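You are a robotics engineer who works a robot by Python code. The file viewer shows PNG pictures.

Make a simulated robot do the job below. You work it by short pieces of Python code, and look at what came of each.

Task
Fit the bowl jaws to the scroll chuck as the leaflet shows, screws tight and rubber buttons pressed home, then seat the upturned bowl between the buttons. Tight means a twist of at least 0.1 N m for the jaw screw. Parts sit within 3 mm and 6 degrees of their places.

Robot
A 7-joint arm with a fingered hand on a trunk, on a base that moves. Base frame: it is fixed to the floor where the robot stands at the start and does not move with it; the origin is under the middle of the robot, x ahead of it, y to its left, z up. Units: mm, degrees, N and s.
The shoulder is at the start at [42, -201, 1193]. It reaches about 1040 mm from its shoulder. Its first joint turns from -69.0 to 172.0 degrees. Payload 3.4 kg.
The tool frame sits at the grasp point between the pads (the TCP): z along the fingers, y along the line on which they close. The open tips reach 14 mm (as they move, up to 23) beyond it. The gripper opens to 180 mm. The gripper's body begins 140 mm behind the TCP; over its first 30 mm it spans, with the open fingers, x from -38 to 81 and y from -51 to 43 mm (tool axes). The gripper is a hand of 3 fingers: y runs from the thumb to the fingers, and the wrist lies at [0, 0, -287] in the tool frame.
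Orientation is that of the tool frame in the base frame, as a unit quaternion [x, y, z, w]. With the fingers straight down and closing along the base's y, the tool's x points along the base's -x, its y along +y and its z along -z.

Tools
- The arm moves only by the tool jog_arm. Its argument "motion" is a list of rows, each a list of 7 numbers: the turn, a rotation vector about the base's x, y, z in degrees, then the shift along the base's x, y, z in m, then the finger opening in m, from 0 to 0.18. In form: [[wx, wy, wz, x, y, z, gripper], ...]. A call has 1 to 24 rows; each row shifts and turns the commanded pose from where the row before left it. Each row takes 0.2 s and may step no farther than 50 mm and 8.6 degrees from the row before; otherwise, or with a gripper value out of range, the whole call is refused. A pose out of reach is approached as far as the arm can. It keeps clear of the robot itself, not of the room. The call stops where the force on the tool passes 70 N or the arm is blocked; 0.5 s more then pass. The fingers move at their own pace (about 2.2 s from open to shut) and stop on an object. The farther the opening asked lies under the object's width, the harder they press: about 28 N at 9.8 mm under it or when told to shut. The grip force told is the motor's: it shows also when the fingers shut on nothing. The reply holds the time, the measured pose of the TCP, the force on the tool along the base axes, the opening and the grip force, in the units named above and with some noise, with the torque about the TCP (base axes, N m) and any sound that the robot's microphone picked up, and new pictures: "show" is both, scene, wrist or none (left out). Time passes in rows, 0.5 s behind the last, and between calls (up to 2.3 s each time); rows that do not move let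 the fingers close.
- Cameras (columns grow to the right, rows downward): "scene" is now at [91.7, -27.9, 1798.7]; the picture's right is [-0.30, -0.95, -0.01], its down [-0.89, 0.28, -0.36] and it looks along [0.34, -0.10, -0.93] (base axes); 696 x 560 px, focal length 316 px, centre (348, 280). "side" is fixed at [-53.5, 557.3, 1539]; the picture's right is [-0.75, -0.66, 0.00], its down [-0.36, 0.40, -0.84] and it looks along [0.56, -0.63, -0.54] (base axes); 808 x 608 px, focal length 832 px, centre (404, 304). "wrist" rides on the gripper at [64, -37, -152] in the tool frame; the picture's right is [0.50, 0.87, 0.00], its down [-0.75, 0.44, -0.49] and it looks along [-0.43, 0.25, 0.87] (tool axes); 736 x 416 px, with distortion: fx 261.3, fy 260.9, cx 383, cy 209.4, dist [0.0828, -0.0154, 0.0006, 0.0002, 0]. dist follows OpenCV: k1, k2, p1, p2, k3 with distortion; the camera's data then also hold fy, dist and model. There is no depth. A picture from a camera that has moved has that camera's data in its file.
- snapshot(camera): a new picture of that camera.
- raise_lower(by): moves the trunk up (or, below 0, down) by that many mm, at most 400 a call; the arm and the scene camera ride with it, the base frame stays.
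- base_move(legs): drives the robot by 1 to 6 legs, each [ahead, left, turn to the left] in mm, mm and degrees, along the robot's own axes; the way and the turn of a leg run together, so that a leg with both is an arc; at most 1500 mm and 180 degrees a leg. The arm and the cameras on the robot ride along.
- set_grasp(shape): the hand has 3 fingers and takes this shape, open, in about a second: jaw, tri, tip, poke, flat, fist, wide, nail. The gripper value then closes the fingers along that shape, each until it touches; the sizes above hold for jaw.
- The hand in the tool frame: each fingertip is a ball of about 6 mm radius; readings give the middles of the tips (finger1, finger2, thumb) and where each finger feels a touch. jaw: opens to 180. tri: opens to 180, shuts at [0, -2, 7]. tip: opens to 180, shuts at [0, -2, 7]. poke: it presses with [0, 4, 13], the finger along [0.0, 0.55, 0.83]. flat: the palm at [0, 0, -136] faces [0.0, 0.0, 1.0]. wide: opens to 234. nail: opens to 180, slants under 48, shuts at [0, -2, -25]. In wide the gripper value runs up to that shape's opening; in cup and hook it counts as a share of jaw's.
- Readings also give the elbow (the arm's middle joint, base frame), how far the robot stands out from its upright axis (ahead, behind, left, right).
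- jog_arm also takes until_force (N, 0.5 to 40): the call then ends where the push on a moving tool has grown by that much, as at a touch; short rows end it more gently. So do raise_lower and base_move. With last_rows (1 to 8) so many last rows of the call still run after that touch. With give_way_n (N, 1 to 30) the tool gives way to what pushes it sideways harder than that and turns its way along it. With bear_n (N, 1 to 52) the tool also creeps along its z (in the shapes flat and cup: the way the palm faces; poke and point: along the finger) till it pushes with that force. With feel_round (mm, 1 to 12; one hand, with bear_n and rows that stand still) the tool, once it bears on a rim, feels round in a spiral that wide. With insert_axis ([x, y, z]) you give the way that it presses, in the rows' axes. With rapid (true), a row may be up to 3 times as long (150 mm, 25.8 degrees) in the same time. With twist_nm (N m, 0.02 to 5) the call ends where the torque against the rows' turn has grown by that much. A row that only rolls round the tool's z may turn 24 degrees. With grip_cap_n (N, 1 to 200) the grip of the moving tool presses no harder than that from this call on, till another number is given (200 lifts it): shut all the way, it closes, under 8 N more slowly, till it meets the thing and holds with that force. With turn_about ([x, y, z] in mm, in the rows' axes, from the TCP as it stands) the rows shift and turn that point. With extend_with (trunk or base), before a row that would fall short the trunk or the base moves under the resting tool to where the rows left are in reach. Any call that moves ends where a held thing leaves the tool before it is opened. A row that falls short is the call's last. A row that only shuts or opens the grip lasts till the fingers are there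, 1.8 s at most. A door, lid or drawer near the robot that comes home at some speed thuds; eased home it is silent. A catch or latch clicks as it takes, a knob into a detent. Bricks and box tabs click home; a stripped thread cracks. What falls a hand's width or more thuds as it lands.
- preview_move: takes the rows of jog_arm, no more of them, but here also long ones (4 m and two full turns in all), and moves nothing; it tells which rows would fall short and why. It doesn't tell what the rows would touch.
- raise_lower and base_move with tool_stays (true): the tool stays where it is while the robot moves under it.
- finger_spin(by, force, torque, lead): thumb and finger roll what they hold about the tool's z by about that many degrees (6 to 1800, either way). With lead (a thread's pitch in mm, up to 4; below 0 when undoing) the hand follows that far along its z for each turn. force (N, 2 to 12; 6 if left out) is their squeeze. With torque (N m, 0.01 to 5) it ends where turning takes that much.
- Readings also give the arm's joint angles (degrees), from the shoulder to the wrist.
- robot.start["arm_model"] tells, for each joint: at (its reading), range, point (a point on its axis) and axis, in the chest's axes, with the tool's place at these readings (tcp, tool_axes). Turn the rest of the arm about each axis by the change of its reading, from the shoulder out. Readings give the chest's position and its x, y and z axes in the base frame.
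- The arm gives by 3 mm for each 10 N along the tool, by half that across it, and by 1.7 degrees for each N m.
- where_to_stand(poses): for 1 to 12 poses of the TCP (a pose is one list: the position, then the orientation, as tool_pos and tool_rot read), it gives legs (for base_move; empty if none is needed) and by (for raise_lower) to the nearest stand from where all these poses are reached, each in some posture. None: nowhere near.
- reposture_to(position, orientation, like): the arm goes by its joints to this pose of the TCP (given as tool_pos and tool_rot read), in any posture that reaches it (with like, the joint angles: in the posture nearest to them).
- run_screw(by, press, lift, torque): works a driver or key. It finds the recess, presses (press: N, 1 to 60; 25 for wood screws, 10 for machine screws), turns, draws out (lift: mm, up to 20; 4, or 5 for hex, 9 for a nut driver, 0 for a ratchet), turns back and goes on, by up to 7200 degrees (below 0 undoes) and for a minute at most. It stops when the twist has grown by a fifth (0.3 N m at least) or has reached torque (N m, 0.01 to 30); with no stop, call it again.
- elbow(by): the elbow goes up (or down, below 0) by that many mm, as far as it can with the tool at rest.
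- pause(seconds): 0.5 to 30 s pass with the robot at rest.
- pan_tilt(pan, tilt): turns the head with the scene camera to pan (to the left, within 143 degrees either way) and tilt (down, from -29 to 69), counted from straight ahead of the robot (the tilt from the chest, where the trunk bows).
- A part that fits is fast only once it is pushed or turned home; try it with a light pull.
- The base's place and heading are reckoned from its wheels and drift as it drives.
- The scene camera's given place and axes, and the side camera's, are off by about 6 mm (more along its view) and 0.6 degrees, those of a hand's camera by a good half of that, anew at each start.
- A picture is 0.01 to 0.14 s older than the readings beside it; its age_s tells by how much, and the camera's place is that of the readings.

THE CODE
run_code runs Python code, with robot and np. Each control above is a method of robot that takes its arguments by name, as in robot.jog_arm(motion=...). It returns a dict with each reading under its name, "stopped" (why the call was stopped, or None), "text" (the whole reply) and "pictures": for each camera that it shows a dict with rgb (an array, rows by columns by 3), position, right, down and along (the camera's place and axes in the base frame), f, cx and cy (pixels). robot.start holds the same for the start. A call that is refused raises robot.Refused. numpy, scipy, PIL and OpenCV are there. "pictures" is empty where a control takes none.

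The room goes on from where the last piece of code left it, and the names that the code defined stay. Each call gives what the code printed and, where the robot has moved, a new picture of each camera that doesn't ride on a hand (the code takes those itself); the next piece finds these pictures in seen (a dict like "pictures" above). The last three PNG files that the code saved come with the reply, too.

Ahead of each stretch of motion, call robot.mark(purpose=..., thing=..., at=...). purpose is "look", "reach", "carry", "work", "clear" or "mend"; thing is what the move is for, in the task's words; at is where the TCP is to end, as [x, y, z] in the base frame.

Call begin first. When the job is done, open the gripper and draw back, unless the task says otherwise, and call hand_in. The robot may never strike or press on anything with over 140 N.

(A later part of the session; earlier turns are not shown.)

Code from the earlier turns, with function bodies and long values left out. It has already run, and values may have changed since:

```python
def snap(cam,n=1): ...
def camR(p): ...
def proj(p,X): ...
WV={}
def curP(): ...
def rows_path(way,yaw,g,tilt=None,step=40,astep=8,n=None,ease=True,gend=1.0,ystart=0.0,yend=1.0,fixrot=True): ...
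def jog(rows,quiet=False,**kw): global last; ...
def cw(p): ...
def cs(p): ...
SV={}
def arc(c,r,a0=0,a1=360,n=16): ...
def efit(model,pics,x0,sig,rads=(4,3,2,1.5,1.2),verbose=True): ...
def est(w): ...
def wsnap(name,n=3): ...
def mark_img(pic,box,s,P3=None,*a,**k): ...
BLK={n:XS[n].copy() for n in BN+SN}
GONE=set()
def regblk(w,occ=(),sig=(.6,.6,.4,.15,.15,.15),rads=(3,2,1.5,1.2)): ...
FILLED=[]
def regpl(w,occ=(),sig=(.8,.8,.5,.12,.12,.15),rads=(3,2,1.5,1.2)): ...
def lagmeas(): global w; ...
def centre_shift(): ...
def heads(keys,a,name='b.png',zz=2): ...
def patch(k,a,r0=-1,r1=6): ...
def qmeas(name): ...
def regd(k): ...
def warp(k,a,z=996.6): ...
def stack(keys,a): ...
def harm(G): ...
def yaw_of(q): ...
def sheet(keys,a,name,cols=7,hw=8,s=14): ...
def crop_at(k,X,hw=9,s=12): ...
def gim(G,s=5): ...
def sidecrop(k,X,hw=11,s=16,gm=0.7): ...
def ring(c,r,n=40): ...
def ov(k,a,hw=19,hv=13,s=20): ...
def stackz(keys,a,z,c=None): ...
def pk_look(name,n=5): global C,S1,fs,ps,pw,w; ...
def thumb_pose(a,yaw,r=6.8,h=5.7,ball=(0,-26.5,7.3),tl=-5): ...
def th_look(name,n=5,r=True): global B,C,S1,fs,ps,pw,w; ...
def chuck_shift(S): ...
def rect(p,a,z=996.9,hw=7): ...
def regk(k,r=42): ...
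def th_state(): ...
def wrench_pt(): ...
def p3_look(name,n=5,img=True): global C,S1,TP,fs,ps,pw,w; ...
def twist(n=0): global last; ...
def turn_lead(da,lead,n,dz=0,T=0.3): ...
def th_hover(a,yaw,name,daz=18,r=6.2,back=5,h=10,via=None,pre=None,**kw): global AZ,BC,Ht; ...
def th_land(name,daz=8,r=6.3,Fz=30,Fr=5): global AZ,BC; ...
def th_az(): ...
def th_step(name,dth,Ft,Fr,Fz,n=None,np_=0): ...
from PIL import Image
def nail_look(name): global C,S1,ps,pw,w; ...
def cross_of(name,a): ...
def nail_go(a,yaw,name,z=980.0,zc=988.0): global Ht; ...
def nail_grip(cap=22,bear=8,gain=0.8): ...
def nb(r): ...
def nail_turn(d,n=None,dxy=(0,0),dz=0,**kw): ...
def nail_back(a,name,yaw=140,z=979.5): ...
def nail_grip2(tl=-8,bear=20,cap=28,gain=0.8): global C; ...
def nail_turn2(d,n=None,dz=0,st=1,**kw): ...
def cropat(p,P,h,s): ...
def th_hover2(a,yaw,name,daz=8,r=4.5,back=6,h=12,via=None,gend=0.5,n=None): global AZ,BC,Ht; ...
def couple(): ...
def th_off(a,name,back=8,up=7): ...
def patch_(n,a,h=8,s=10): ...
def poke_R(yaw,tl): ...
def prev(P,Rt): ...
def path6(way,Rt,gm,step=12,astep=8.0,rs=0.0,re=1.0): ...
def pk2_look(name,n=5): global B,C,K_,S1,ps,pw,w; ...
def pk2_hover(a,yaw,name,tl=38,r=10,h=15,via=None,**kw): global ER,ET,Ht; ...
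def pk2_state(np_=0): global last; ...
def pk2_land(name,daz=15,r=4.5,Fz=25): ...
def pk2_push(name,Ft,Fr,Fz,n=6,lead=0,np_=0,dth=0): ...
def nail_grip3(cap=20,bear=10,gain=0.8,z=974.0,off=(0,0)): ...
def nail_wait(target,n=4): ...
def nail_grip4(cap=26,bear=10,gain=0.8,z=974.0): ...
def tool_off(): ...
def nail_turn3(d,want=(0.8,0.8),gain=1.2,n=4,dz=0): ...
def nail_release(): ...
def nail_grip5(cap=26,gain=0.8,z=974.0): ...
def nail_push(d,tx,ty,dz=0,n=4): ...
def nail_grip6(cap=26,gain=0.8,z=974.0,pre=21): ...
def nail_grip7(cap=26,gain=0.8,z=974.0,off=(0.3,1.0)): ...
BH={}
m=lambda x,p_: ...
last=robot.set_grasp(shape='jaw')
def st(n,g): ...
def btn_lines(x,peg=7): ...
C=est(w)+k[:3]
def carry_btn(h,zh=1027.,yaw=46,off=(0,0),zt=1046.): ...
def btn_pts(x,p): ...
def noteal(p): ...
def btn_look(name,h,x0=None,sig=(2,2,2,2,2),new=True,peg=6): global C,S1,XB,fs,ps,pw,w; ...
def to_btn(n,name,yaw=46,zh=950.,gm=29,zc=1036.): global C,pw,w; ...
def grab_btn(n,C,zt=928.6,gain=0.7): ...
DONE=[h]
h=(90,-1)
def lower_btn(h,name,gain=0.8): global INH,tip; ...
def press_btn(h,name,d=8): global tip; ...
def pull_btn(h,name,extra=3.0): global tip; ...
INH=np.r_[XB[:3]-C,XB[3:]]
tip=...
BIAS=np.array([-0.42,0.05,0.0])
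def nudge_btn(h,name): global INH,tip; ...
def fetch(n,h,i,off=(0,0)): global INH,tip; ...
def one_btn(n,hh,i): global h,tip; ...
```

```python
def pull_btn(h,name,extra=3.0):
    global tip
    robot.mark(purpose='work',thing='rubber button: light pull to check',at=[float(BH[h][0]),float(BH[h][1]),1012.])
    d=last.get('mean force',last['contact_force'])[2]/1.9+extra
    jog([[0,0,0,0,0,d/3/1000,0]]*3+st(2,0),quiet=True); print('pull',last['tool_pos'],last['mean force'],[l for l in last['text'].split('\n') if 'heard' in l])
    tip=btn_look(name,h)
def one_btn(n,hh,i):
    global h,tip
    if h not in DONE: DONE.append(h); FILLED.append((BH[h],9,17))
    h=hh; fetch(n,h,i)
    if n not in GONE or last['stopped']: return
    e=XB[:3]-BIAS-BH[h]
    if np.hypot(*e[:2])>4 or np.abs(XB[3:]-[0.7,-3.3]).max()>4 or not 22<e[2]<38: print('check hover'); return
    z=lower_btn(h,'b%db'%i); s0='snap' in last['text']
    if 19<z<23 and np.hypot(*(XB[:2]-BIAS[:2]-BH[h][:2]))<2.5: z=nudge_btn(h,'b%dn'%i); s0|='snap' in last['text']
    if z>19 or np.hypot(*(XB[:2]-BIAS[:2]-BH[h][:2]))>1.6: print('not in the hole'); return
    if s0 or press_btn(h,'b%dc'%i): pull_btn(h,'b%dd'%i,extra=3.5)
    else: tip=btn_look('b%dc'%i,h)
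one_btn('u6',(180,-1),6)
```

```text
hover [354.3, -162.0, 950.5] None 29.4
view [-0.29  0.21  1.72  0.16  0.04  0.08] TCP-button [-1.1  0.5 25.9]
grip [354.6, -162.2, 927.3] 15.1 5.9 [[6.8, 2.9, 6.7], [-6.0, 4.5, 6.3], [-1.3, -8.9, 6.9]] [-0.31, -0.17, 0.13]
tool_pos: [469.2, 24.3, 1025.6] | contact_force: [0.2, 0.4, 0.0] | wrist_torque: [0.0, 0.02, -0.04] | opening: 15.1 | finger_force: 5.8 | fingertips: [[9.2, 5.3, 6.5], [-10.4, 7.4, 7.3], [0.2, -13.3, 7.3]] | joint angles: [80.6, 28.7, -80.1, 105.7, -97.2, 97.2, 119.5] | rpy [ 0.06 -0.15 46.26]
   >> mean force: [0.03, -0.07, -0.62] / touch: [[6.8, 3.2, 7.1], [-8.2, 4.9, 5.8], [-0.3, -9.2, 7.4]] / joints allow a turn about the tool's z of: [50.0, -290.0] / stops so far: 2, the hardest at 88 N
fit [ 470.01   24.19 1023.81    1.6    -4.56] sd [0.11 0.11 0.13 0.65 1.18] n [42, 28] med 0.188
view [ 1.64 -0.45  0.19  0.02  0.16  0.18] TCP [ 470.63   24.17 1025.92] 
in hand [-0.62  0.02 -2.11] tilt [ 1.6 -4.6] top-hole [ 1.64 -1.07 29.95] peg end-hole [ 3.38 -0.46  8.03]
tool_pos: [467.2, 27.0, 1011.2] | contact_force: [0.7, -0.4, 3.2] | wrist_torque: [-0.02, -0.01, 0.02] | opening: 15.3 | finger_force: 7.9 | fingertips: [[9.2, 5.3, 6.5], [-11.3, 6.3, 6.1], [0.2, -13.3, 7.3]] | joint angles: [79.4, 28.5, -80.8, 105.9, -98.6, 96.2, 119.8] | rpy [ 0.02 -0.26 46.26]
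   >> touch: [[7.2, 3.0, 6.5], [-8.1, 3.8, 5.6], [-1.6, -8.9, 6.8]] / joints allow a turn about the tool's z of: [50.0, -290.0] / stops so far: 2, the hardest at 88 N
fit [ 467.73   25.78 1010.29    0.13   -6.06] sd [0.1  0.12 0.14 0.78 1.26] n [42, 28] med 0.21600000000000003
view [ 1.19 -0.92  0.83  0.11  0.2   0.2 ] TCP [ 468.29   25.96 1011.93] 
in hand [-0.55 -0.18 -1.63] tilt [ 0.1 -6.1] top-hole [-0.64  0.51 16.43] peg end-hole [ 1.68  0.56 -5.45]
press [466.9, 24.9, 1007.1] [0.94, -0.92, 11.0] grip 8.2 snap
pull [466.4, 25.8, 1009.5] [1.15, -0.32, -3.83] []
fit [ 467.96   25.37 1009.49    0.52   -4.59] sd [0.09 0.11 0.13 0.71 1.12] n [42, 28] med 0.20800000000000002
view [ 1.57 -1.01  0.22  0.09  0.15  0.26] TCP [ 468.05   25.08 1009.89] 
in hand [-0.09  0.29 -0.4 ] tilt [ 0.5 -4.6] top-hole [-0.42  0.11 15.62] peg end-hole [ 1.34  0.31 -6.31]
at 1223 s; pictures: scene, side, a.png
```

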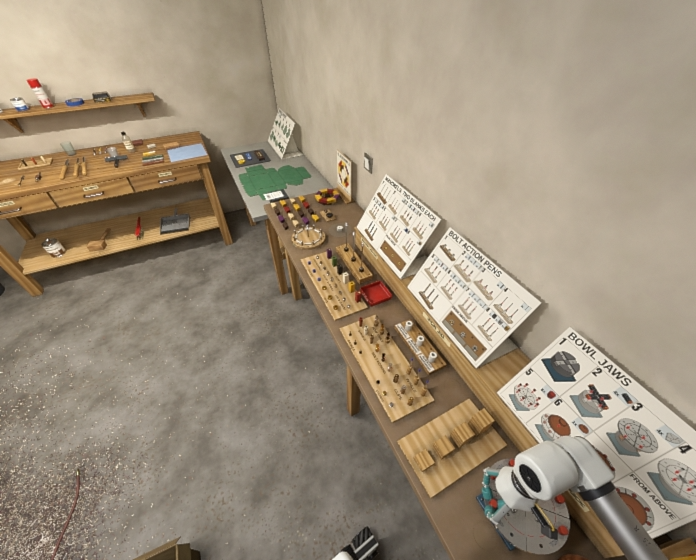

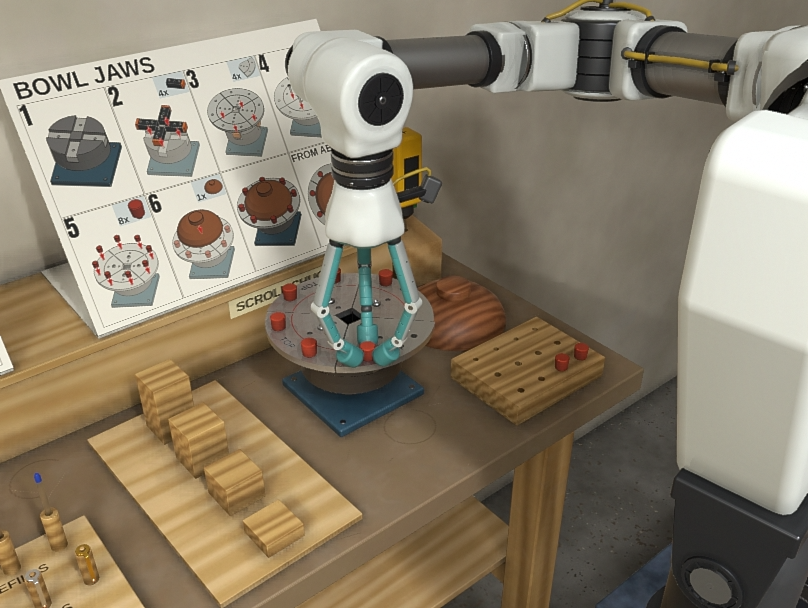

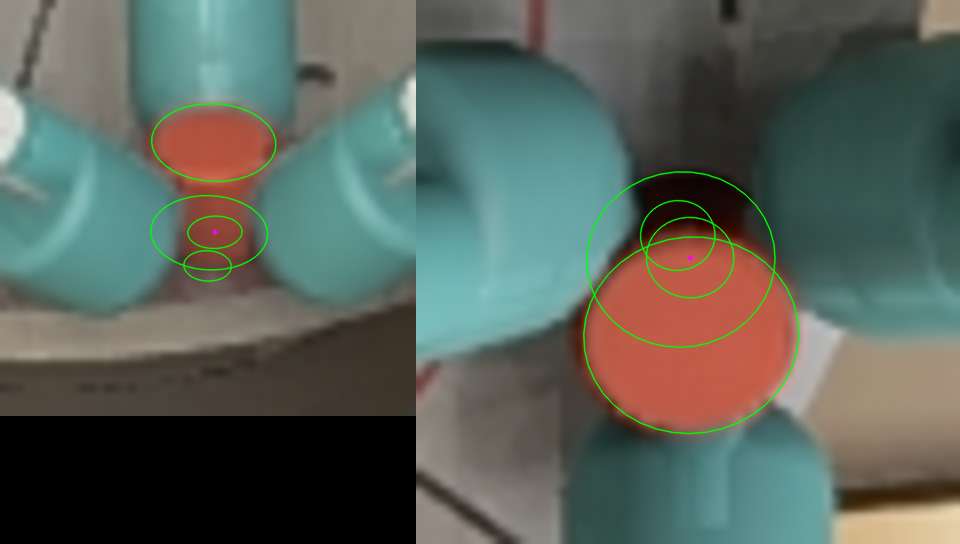

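```python
one_btn('u7',(180,1),7)
```

```text
hover [347.4, -197.8, 949.9] None 30.0
view [-0.41 -0.24  0.17  0.05  0.05 -0.03] TCP-button [-1.3 -0.1 24.2]
grip [349.2, -197.1, 929.7] 15.4 5.2 [[9.1, 4.9, 7.1], [-4.4, 3.7, 7.2], [0.9, -9.3, 6.3]] [0.15, 0.16, 0.06]
tool_pos: [457.3, -39.2, 1024.2] | contact_force: [0.8, 0.6, 0.1] | wrist_torque: [0.01, -0.01, -0.01] | opening: 16.2 | finger_force: 6.7 | fingertips: [[12.8, 5.9, 7.5], [-9.1, 4.6, 7.5], [-0.4, -12.8, 5.9]] | joint angles: [78.9, 38.3, -78.2, 111.9, -96.9, 97.8, 116.0] | rpy [ 0.    0.   46.16]
   >> mean force: [-0.3, 0.3, -0.28] / touch: [[9.5, 4.9, 6.0], [-5.0, 3.3, 5.3], [0.5, -8.7, 5.8]] / joints allow a turn about the tool's z of: [60.0, -280.0] / stops so far: 2, the hardest at 88 N
fit [ 456.25  -41.57 1022.05    1.5    -5.07] sd [0.12 0.1  0.14 0.58 1.19] n [40, 28] med 0.244
view [ 1.64 -0.87 -0.42  0.32  0.09  0.32] TCP [ 459.11  -39.91 1023.88] 
in hand [-2.85 -1.66 -1.82] tilt [ 1.5 -5.1] top-hole [-0.31 -2.11 28.49] peg end-hole [ 1.63 -1.53  6.58]
tool_pos: [456.2, -36.5, 1011.8] | contact_force: [1.2, -1.1, 2.8] | wrist_torque: [0.01, 0.01, -0.03] | opening: 15.9 | finger_force: 7.8 | fingertips: [[12.8, 5.9, 7.5], [-9.1, 4.6, 7.5], [-0.4, -12.8, 5.9]] | joint angles: [77.9, 38.2, -79.4, 111.8, -98.3, 96.3, 116.0] | rpy [ 0.    0.   46.16]
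   >> touch: [[8.8, 5.3, 5.8], [-4.5, 3.6, 7.0], [0.9, -8.6, 5.7]] / joints allow a turn about the tool's z of: [60.0, -280.0] / stops so far: 2, the hardest at 88 N
fit [ 455.93  -39.75 1010.22    1.27   -5.63] sd [0.1  0.1  0.13 0.58 1.12] n [40, 28] med 0.18400000000000002
view [ 1.68 -1.15 -0.39  0.25  0.13  0.21] TCP [ 458.28  -37.7  1011.67] 
in hand [-2.35 -2.04 -1.44] tilt [ 1.3 -5.6] top-hole [-0.64 -0.28 16.66] peg end-hole [ 1.52  0.2  -5.23]
press [457.2, -37.3, 1009.4] [1.5, 1.26, 10.95] grip 8.3 snap
pull [457.4, -37.6, 1009.5] [2.75, 2.37, -3.89] []
fit [ 456.21  -39.46 1009.28    0.6    -3.98] sd [0.11 0.12 0.13 0.7  1.26] n [42, 28] med 0.192
view [ 1.32 -0.76  0.5   0.34  0.19  0.27] TCP [ 458.77  -38.33 1010.28] 
in hand [-2.57 -1.12 -1.  ] tilt [ 0.6 -4. ] top-hole [-0.36  0.01 15.71] peg end-hole [ 1.17  0.24 -6.23]
at 1240 s; pictures: scene, side, a.png
```

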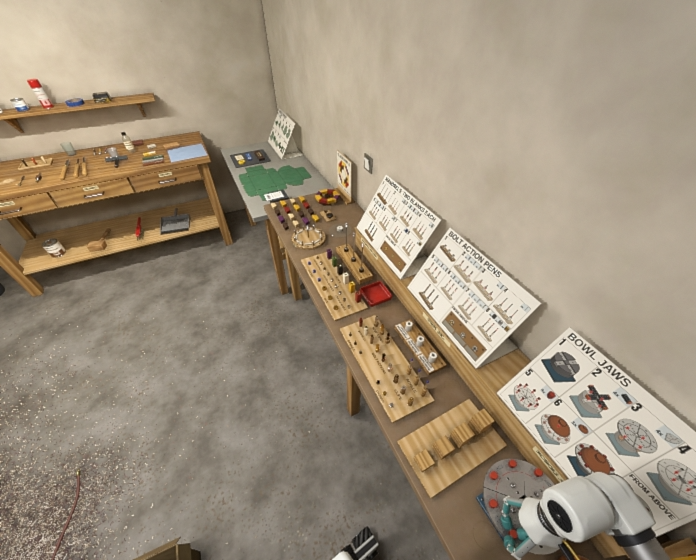

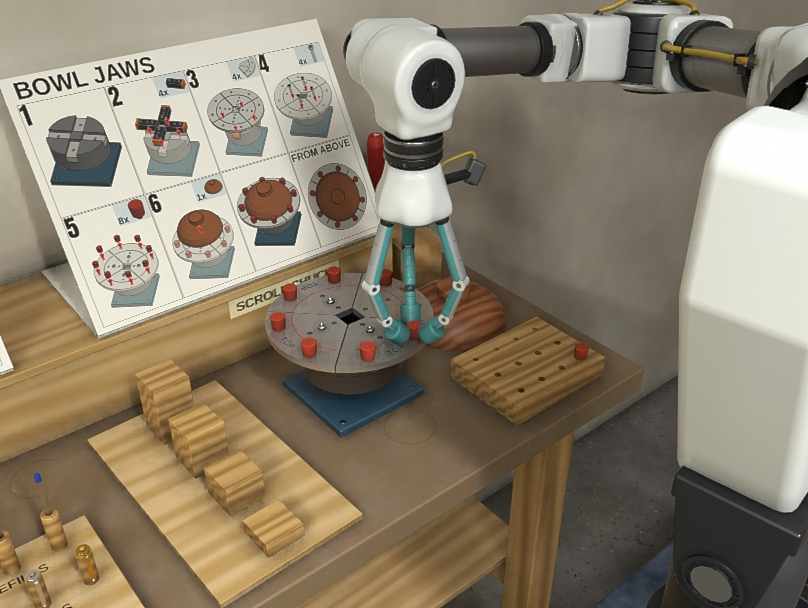

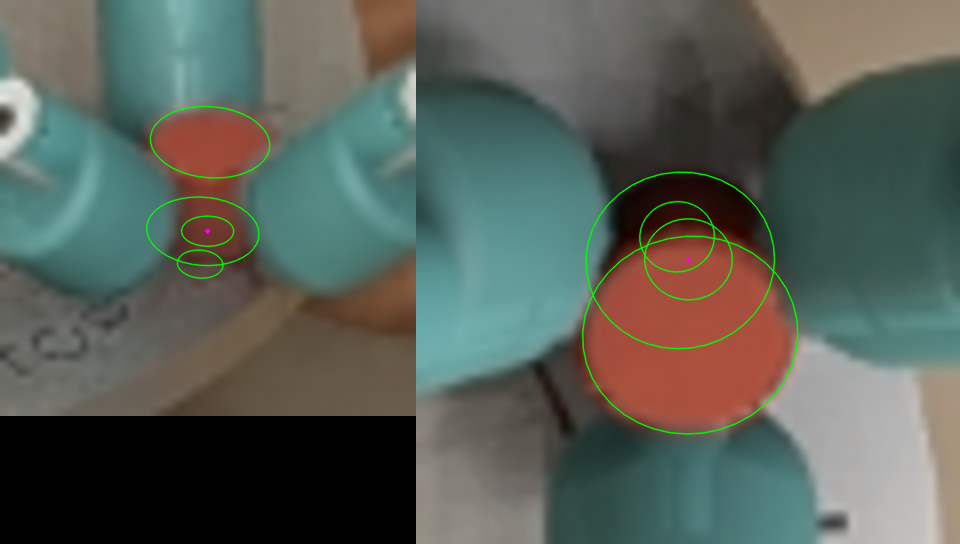

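```python
one_btn('u8',(270,-1),8)
```

```text
hover [342.0, -232.4, 949.0] None 28.0
view [-0.26  0.2  -0.06  0.03  0.06  0.02] TCP-button [-0.8  1.4 23.1]
grip [342.0, -234.5, 930.2] 15.1 5.9 [[6.4, 4.1, 6.9], [-8.2, 5.3, 5.9], [-0.4, -7.7, 6.6]] [-0.27, 0.04, 0.23]
tool_pos: [495.1, -91.1, 1025.3] | contact_force: [-0.3, 0.0, -0.8] | wrist_torque: [0.01, 0.02, 0.02] | opening: 13.2 | finger_force: 6.0 | fingertips: [[10.4, 6.3, 8.1], [-12.4, 5.9, 7.2], [0.0, -13.0, 7.1]] | joint angles: [76.8, 44.1, -74.8, 107.6, -98.0, 98.4, 105.4] | rpy [-0.04 -0.11 46.16]
   >> mean force: [0.01, -0.05, -0.4] / touch: [[7.4, 4.4, 6.8], [-7.9, 5.4, 6.4], [-0.1, -9.3, 7.1]] / joints allow a turn about the tool's z of: [70.0, -270.0] / stops so far: 2, the hardest at 88 N
fit [ 495.88  -91.02 1021.45   -0.41   -2.67] sd [0.11 0.11 0.14 0.82 1.19] n [41, 28] med 0.248
view [ 0.79 -0.85 -1.74  0.34  0.08  0.13] TCP [ 496.14  -91.89 1023.64] 
in hand [-0.26  0.87 -2.19] tilt [-0.4 -2.7] top-hole [ 1.14  1.26 28.05] peg end-hole [2.16 1.11 6.08]
tool_pos: [494.6, -91.9, 1012.0] | contact_force: [-1.5, -0.1, 0.5] | wrist_torque: [0.02, 0.03, 0.01] | opening: 13.1 | finger_force: 5.8 | fingertips: [[10.2, 7.8, 7.3], [-11.7, 6.8, 6.4], [0.2, -11.9, 6.4]] | joint angles: [75.7, 44.5, -75.3, 107.6, -99.0, 97.3, 105.1] | rpy [-0.09 -0.21 46.16]
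   >> touch: [[6.6, 3.4, 6.3], [-7.8, 4.7, 6.4], [-0.4, -8.4, 6.5]] / joints allow a turn about the tool's z of: [70.0, -270.0] / stops so far: 2, the hardest at 88 N
fit [ 495.2   -92.33 1010.23    1.76   -1.26] sd [0.12 0.1  0.13 0.63 1.22] n [42, 28] med 0.164
view [ 1.13 -1.01  0.09  0.28  0.12  0.11] TCP [ 495.98  -92.97 1012.18] 
in hand [-0.79  0.63 -1.95] tilt [ 1.8 -1.3] top-hole [ 0.45 -0.05 16.83] peg end-hole [ 0.94  0.62 -5.16]
press [493.6, -92.3, 1007.7] [-1.67, 0.08, 11.62] grip 7.5 snap
pull [494.8, -92.9, 1009.8] [-2.21, 0.83, -6.13] []
fit [ 494.3   -91.69 1009.07   -0.4    -3.81] sd [0.1  0.11 0.12 0.68 1.17] n [42, 28] med 0.18400000000000002
view [ 1.2  -0.33 -0.82  0.23  0.1   0.19] TCP [ 496.    -92.97 1009.53] 
in hand [-1.7   1.28 -0.46] tilt [-0.4 -3.8] top-hole [-0.44  0.59 15.67] peg end-hole [ 1.02  0.44 -6.28]
at 1255 s; pictures: scene, side, a.png
```

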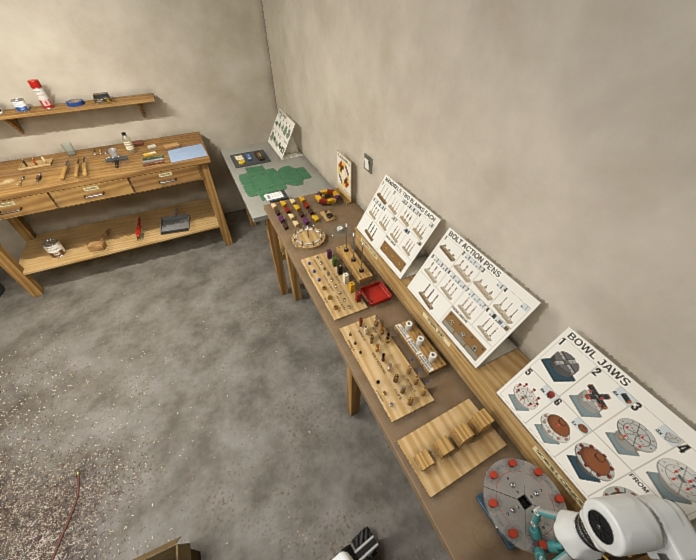

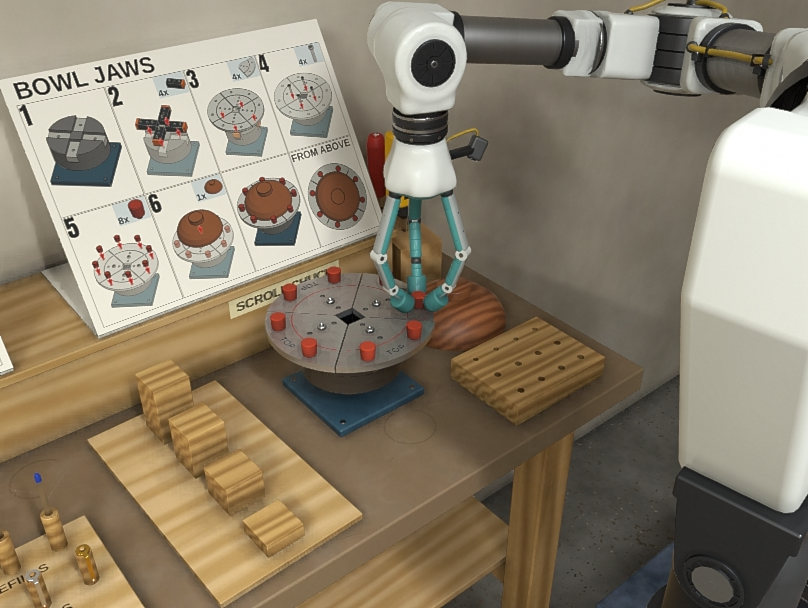

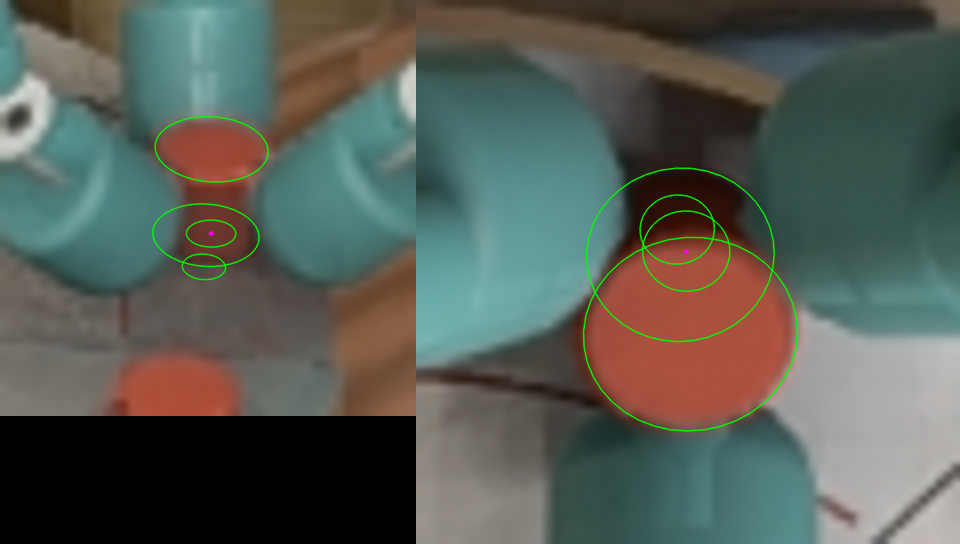

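```python
DONE.append(h); FILLED.append((BH[h],9,17))
KB=np.array([544.,-226.,940.])
L=[ring(KB,20),ring([544,-226,880.3],75)]
ims=[]
for nme in ['b4h','b3h','b8h','b8d']:
    p=cw(WV[nme]); ims.append(mark_img(p,(0,0,736,416),1.2,[KB],None,None,L,gamma=0.8))
im=Image.new('RGB',(ims[0].width*2,ims[0].height*2))
for i,x in enumerate(ims): im.paste(x,((i%2)*x.width,(i//2)*x.height))
im.save('a.png')
p=cs(SV['b7a']) ; p2=cs(SV['b2a'])
mark_img(p2,(390,255,530,365),9,[KB],None,None,L,gamma=0.8).save('b.png')
```

```text
at 1255 s; pictures: a.png, b.png
```

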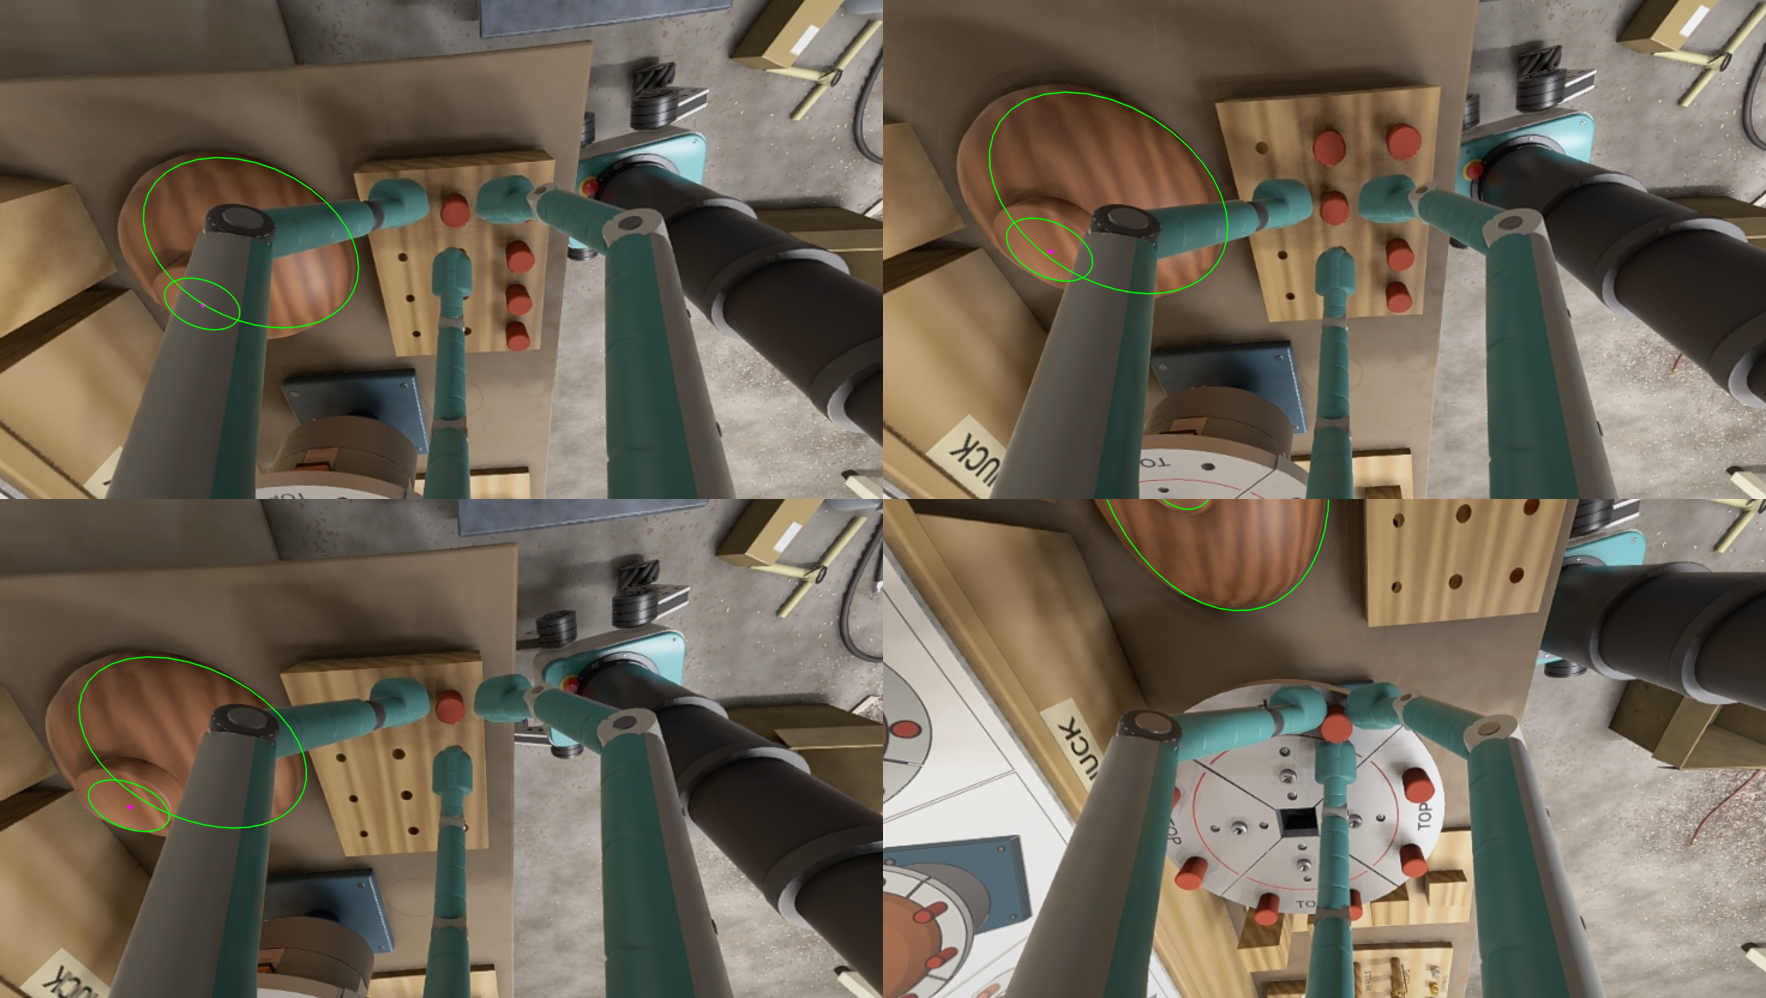

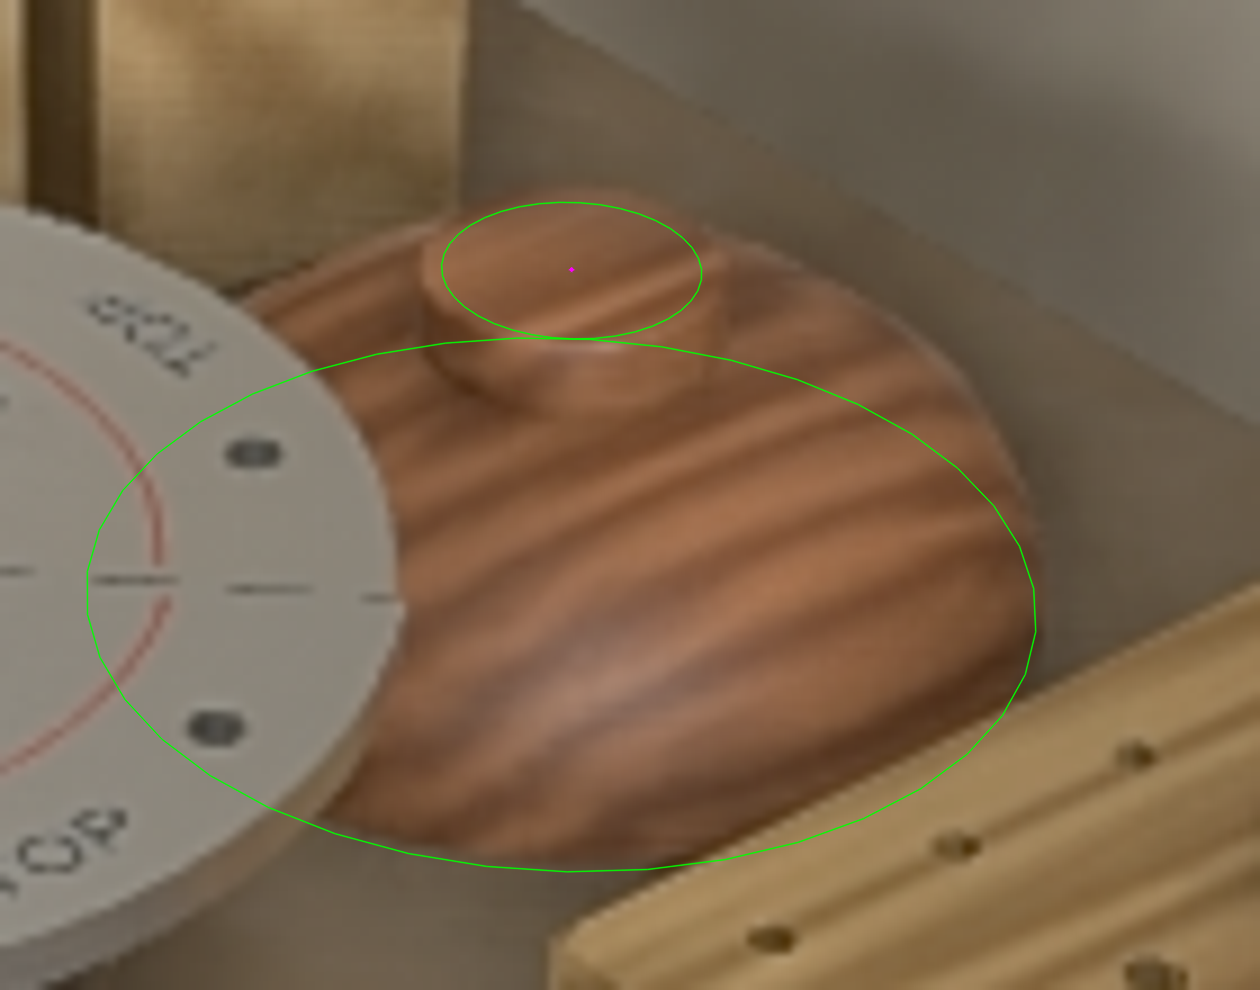

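```python
def bowl_lines(x):
    c=x[:2]; return [ring(np.r_[c,x[4]],x[3]),ring(np.r_[c,x[5]],x[3]),ring(np.r_[c,880.3],x[2],80)]
xb=np.array([543.5,-226.5,75,23.5,940.5,927])
views=['b1h','b2h','b3h','b6h','b5a','b8a']
pics=[]
for nme in views:
    w_=WV[nme]
    if nme.endswith('h'):
        sv_=set(GONE); i_=int(nme[1]); GONE.clear(); GONE.update({'s1','s2','s3','s4'}|{'u%d'%j for j in range(1,i_)}); p,k=regblk(w_); GONE.clear(); GONE.update(sv_)
    else: p,k=regpl(w_,[(np.r_[est(w_),0,0,0],[-12,-12,-30],[12,12,0])])
    pics.append(p)
ims=[]
for p in pics:
    uv=proj(p,np.r_[xb[:2],900.]); u0=int(np.clip(uv[0]-150,0,736-300)); v0=int(np.clip(uv[1]-115,0,416-230))
    ims.append(mark_img(p,(u0,v0,u0+300,v0+230),2.2,None,None,None,bowl_lines(xb),gamma=0.7))
im=Image.new('RGB',(ims[0].width*3,ims[0].height*2))
for i,x in enumerate(ims): im.paste(x,((i%3)*x.width,(i//3)*x.height))
im.save('a.png')
```

```text
at 1255 s; pictures: a.png
```

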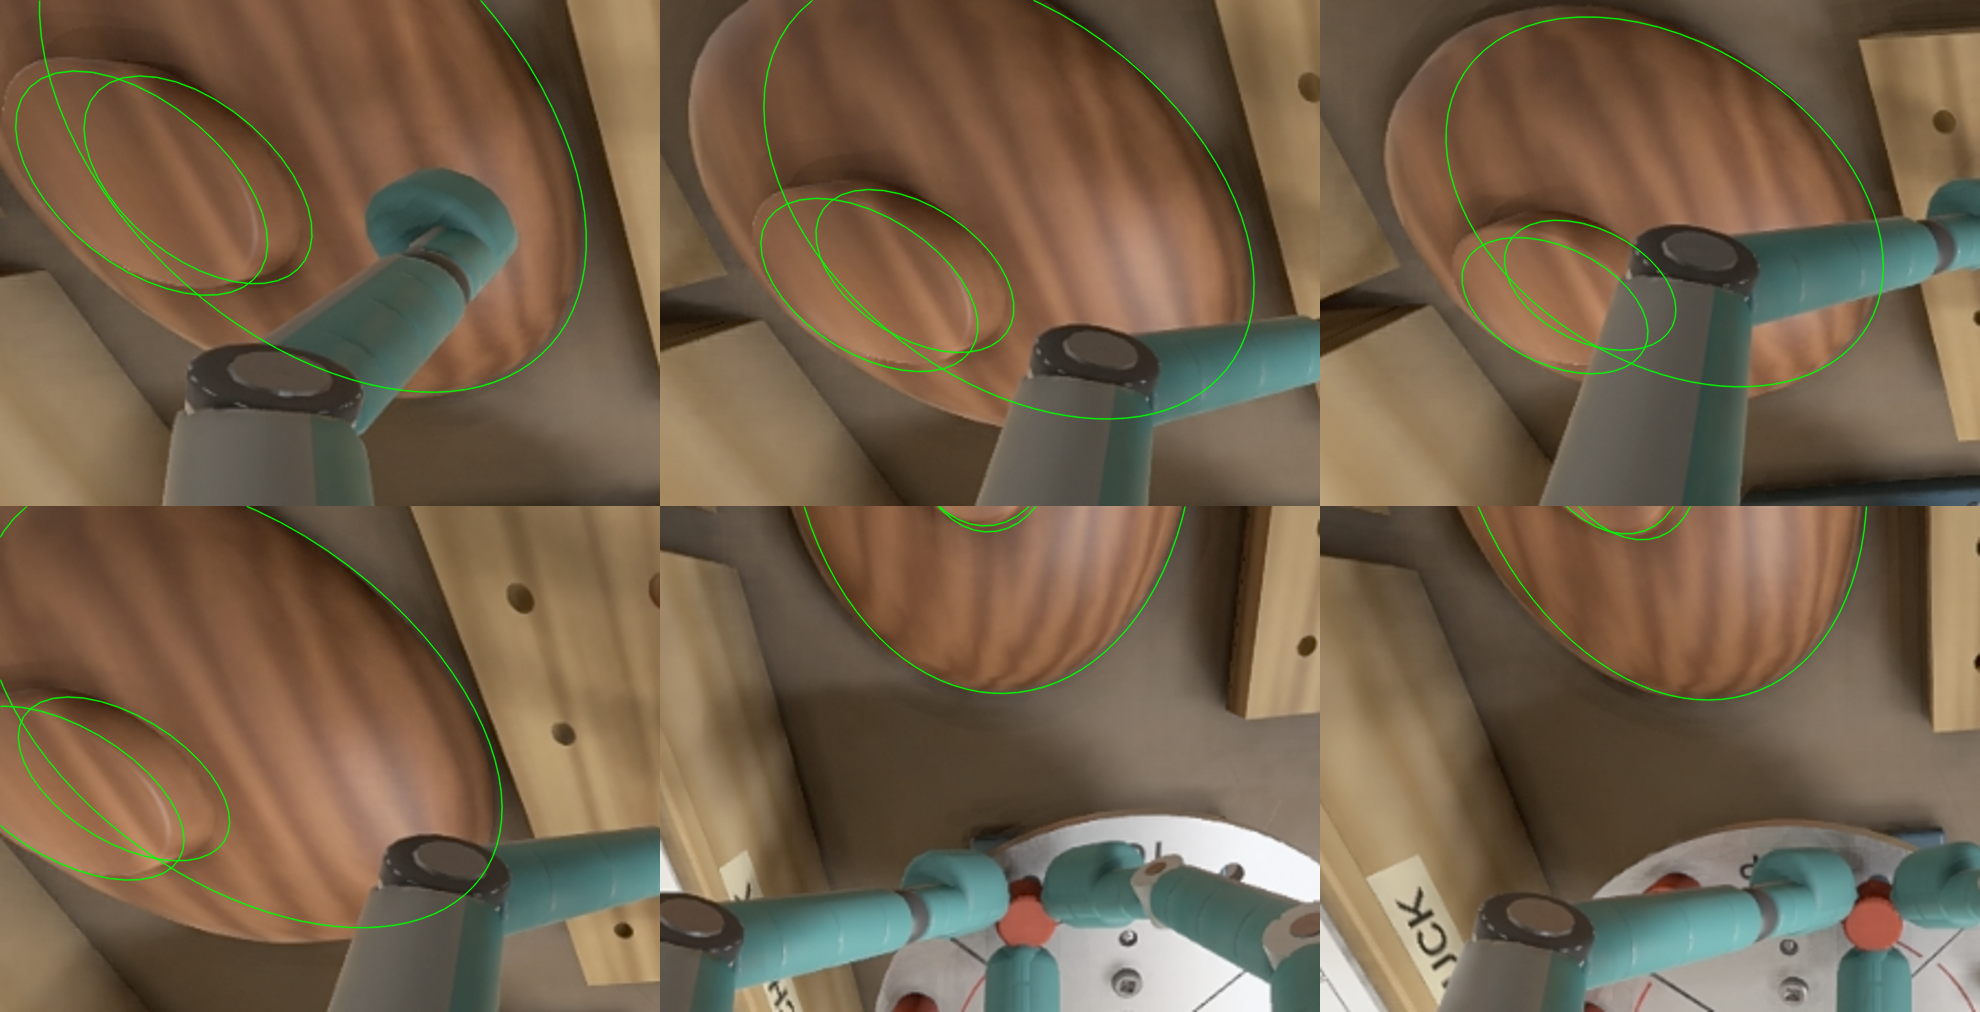

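```python
def bowl_model(x,p,zr=880.3):
    c=x[:2]; d=np.array(p['position'])[:2]-c; az=np.degrees(np.arctan2(d[1],d[0]))
    E=[arc(np.r_[c,x[4]],x[3],0,360,40),arc(np.r_[c,zr+0.5],x[2],AZ[id(p)]-50,AZ[id(p)]+50,40),arc(np.r_[c,x[5]],x[3],AZ[id(p)]-60,AZ[id(p)]+60,14)]
    P_=np.vstack([e[0] for e in E]); T_=np.vstack([e[1] for e in E]); cc=(P_-p['position'])@camR(p).T
    return P_,T_,cc[:,2]>0.4*np.linalg.norm(cc,axis=1)
pside=cs(SV['b2a']); allp=pics+[pside]
AZ={id(p):np.degrees(np.arctan2(p['position'][1]+228,p['position'][0]-545)) for p in allp}
xb=efit(bowl_model,allp,[545.5,-228.5,75,24,940.5,927],[3,3,3,2,2,3],rads=(4,3,2,1.5,1.2))
ims=[]
for p in pics[:4]+[pics[5]]:
    uv=proj(p,np.r_[xb[:2],900.]); u0=int(np.clip(uv[0]-150,0,736-300)); v0=int(np.clip(uv[1]-115,0,416-230))
    ims.append(mark_img(p,(u0,v0,u0+300,v0+230),2.2,None,None,None,bowl_lines(xb),gamma=0.7))
ims.append(mark_img(pside,(400,265,520,357),5.5,None,None,None,bowl_lines(xb),gamma=0.7))
im=Image.new('RGB',(ims[0].width*3,ims[0].height*2))
for i,x in enumerate(ims): im.paste(x,((i%3)*ims[0].width,(i//3)*ims[0].height))
im.save('a.png')
```

```text
fit [ 545.98 -229.05   75.84   24.07  938.52  927.31] sd [0.08 0.04 0.07 0.03 0.09 0.16] n [76, 82, 60, 55, 50, 36, 76] med 0.472
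at 1255 s; pictures: a.png
```

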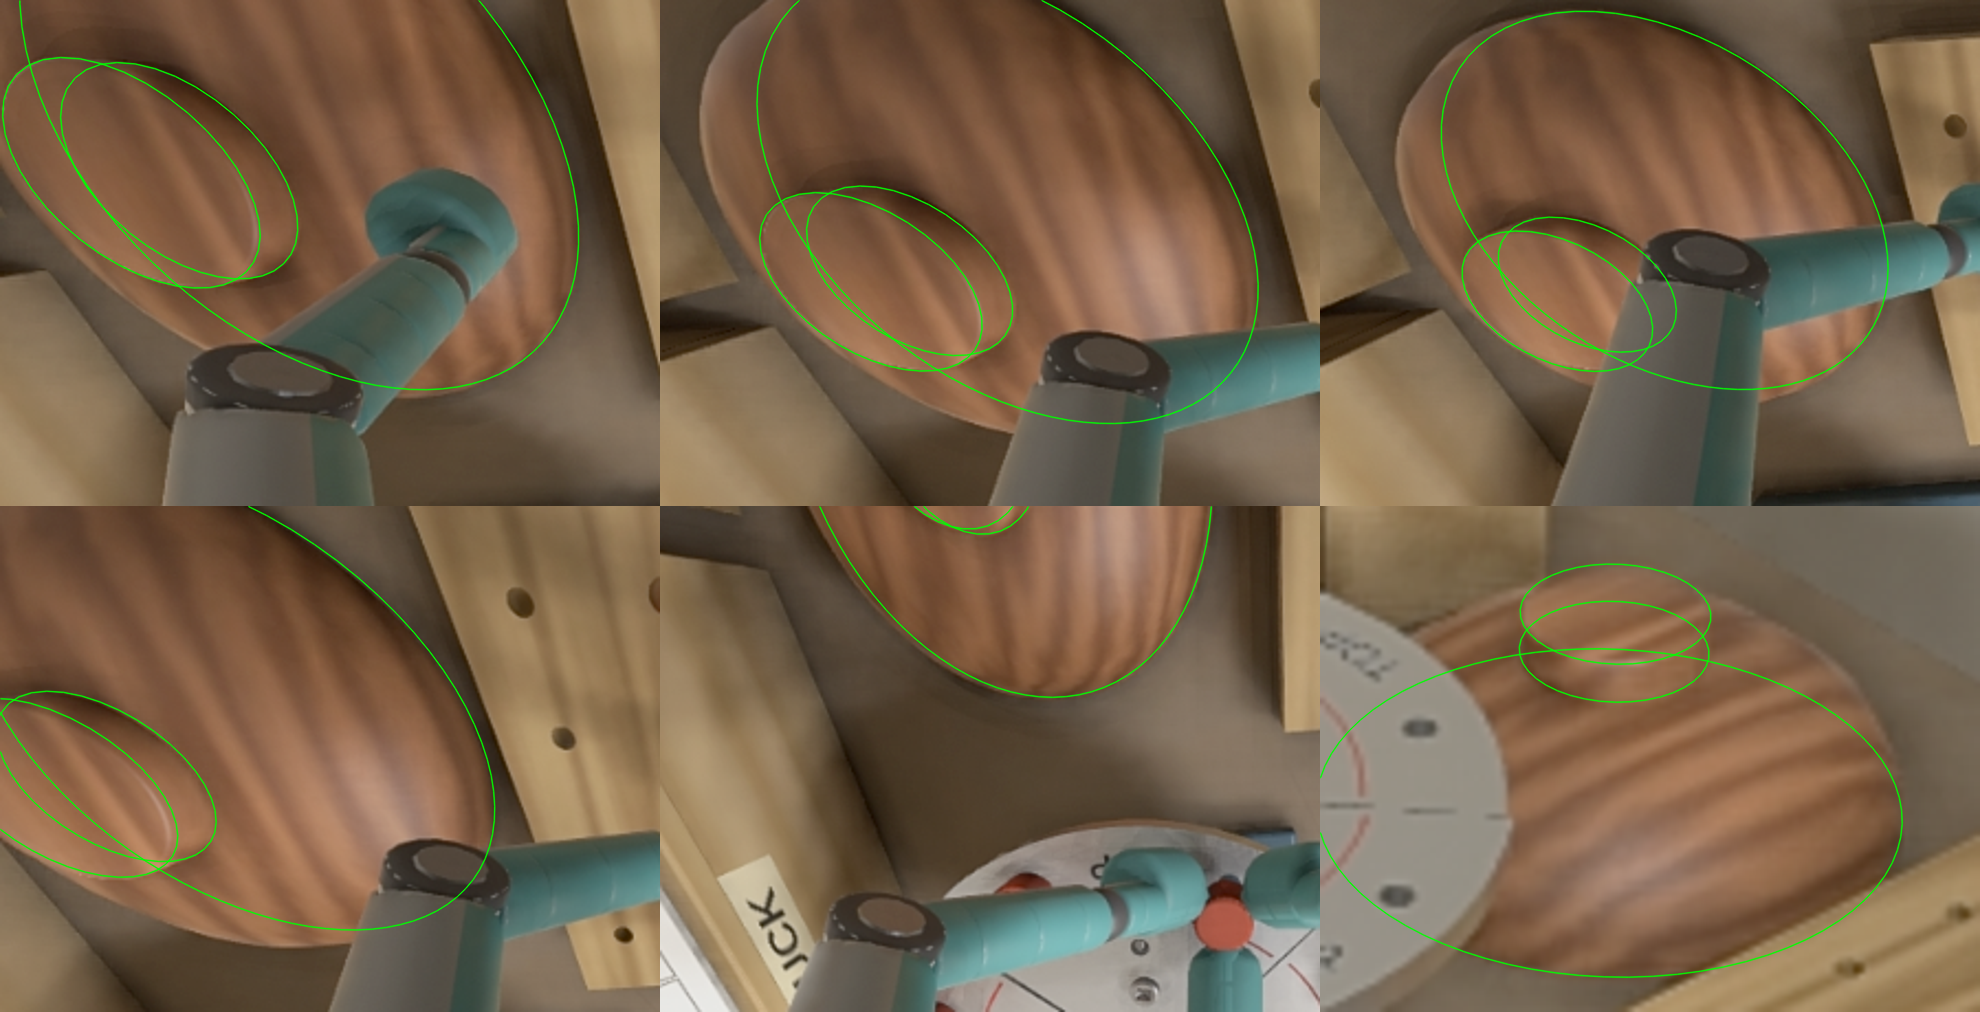

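```python
P0=curP(); tg=np.r_[xb[:2],968.]
robot.mark(purpose='clear',thing='rubber button',at=[float(P0[0]),float(P0[1]),1036.])
jog([[0,0,0,-0.001,0,0,0.026],[0,0,0,0,0,0.004,0.029],[0,0,0,0,0,0.009,0.029]],quiet=True)
robot.mark(purpose='reach',thing='bowl',at=[float(tg[0]),float(tg[1]),941.])
P0=curP(); u=(tg[:2]-P0[:2])/np.linalg.norm(tg[:2]-P0[:2])
rows=rows_path([np.r_[P0[:2]+u*4,1034],np.r_[P0[:2]+u*40,1040],np.r_[tg[:2]-u*18,1034],np.r_[tg[:2]-u*2,1003],tg],46,64,step=22,gend=0.8)
jog(rows+st(1,64))
w=wsnap('w1',5); S1=snap('side',10); SV['w1']=S1; ps=cs(S1); pw,k=regpl(w); print(k,est(w)+k[:3])
im=mark_img(pw,(133,0,633,416),2.6,None,None,None,bowl_lines(xb),gamma=0.75); im.save('a.png')
```

```text
tool_pos: [545.0, -229.5, 970.5] | contact_force: [0.3, 0.2, 0.0] | wrist_torque: [0.03, 0.0, 0.03] | opening: 64.1 | finger_force: 0.1 | fingertips: [[33.4, 18.8, 6.9], [-32.9, 19.0, 6.9], [0.7, -38.0, 7.9]] | joint angles: [72.2, 57.2, -75.3, 97.3, -99.9, 90.7, 82.5] | rpy [ 0.2   0.17 46.16]
   >> joints allow a turn about the tool's z of: [90.0, -250.0] / stops so far: 2, the hardest at 88 N
[ 1.01  0.01 -1.3   0.3  -0.04  0.08] [ 546.   -229.61  969.14]
at 1259 s; pictures: scene, side, a.png
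```

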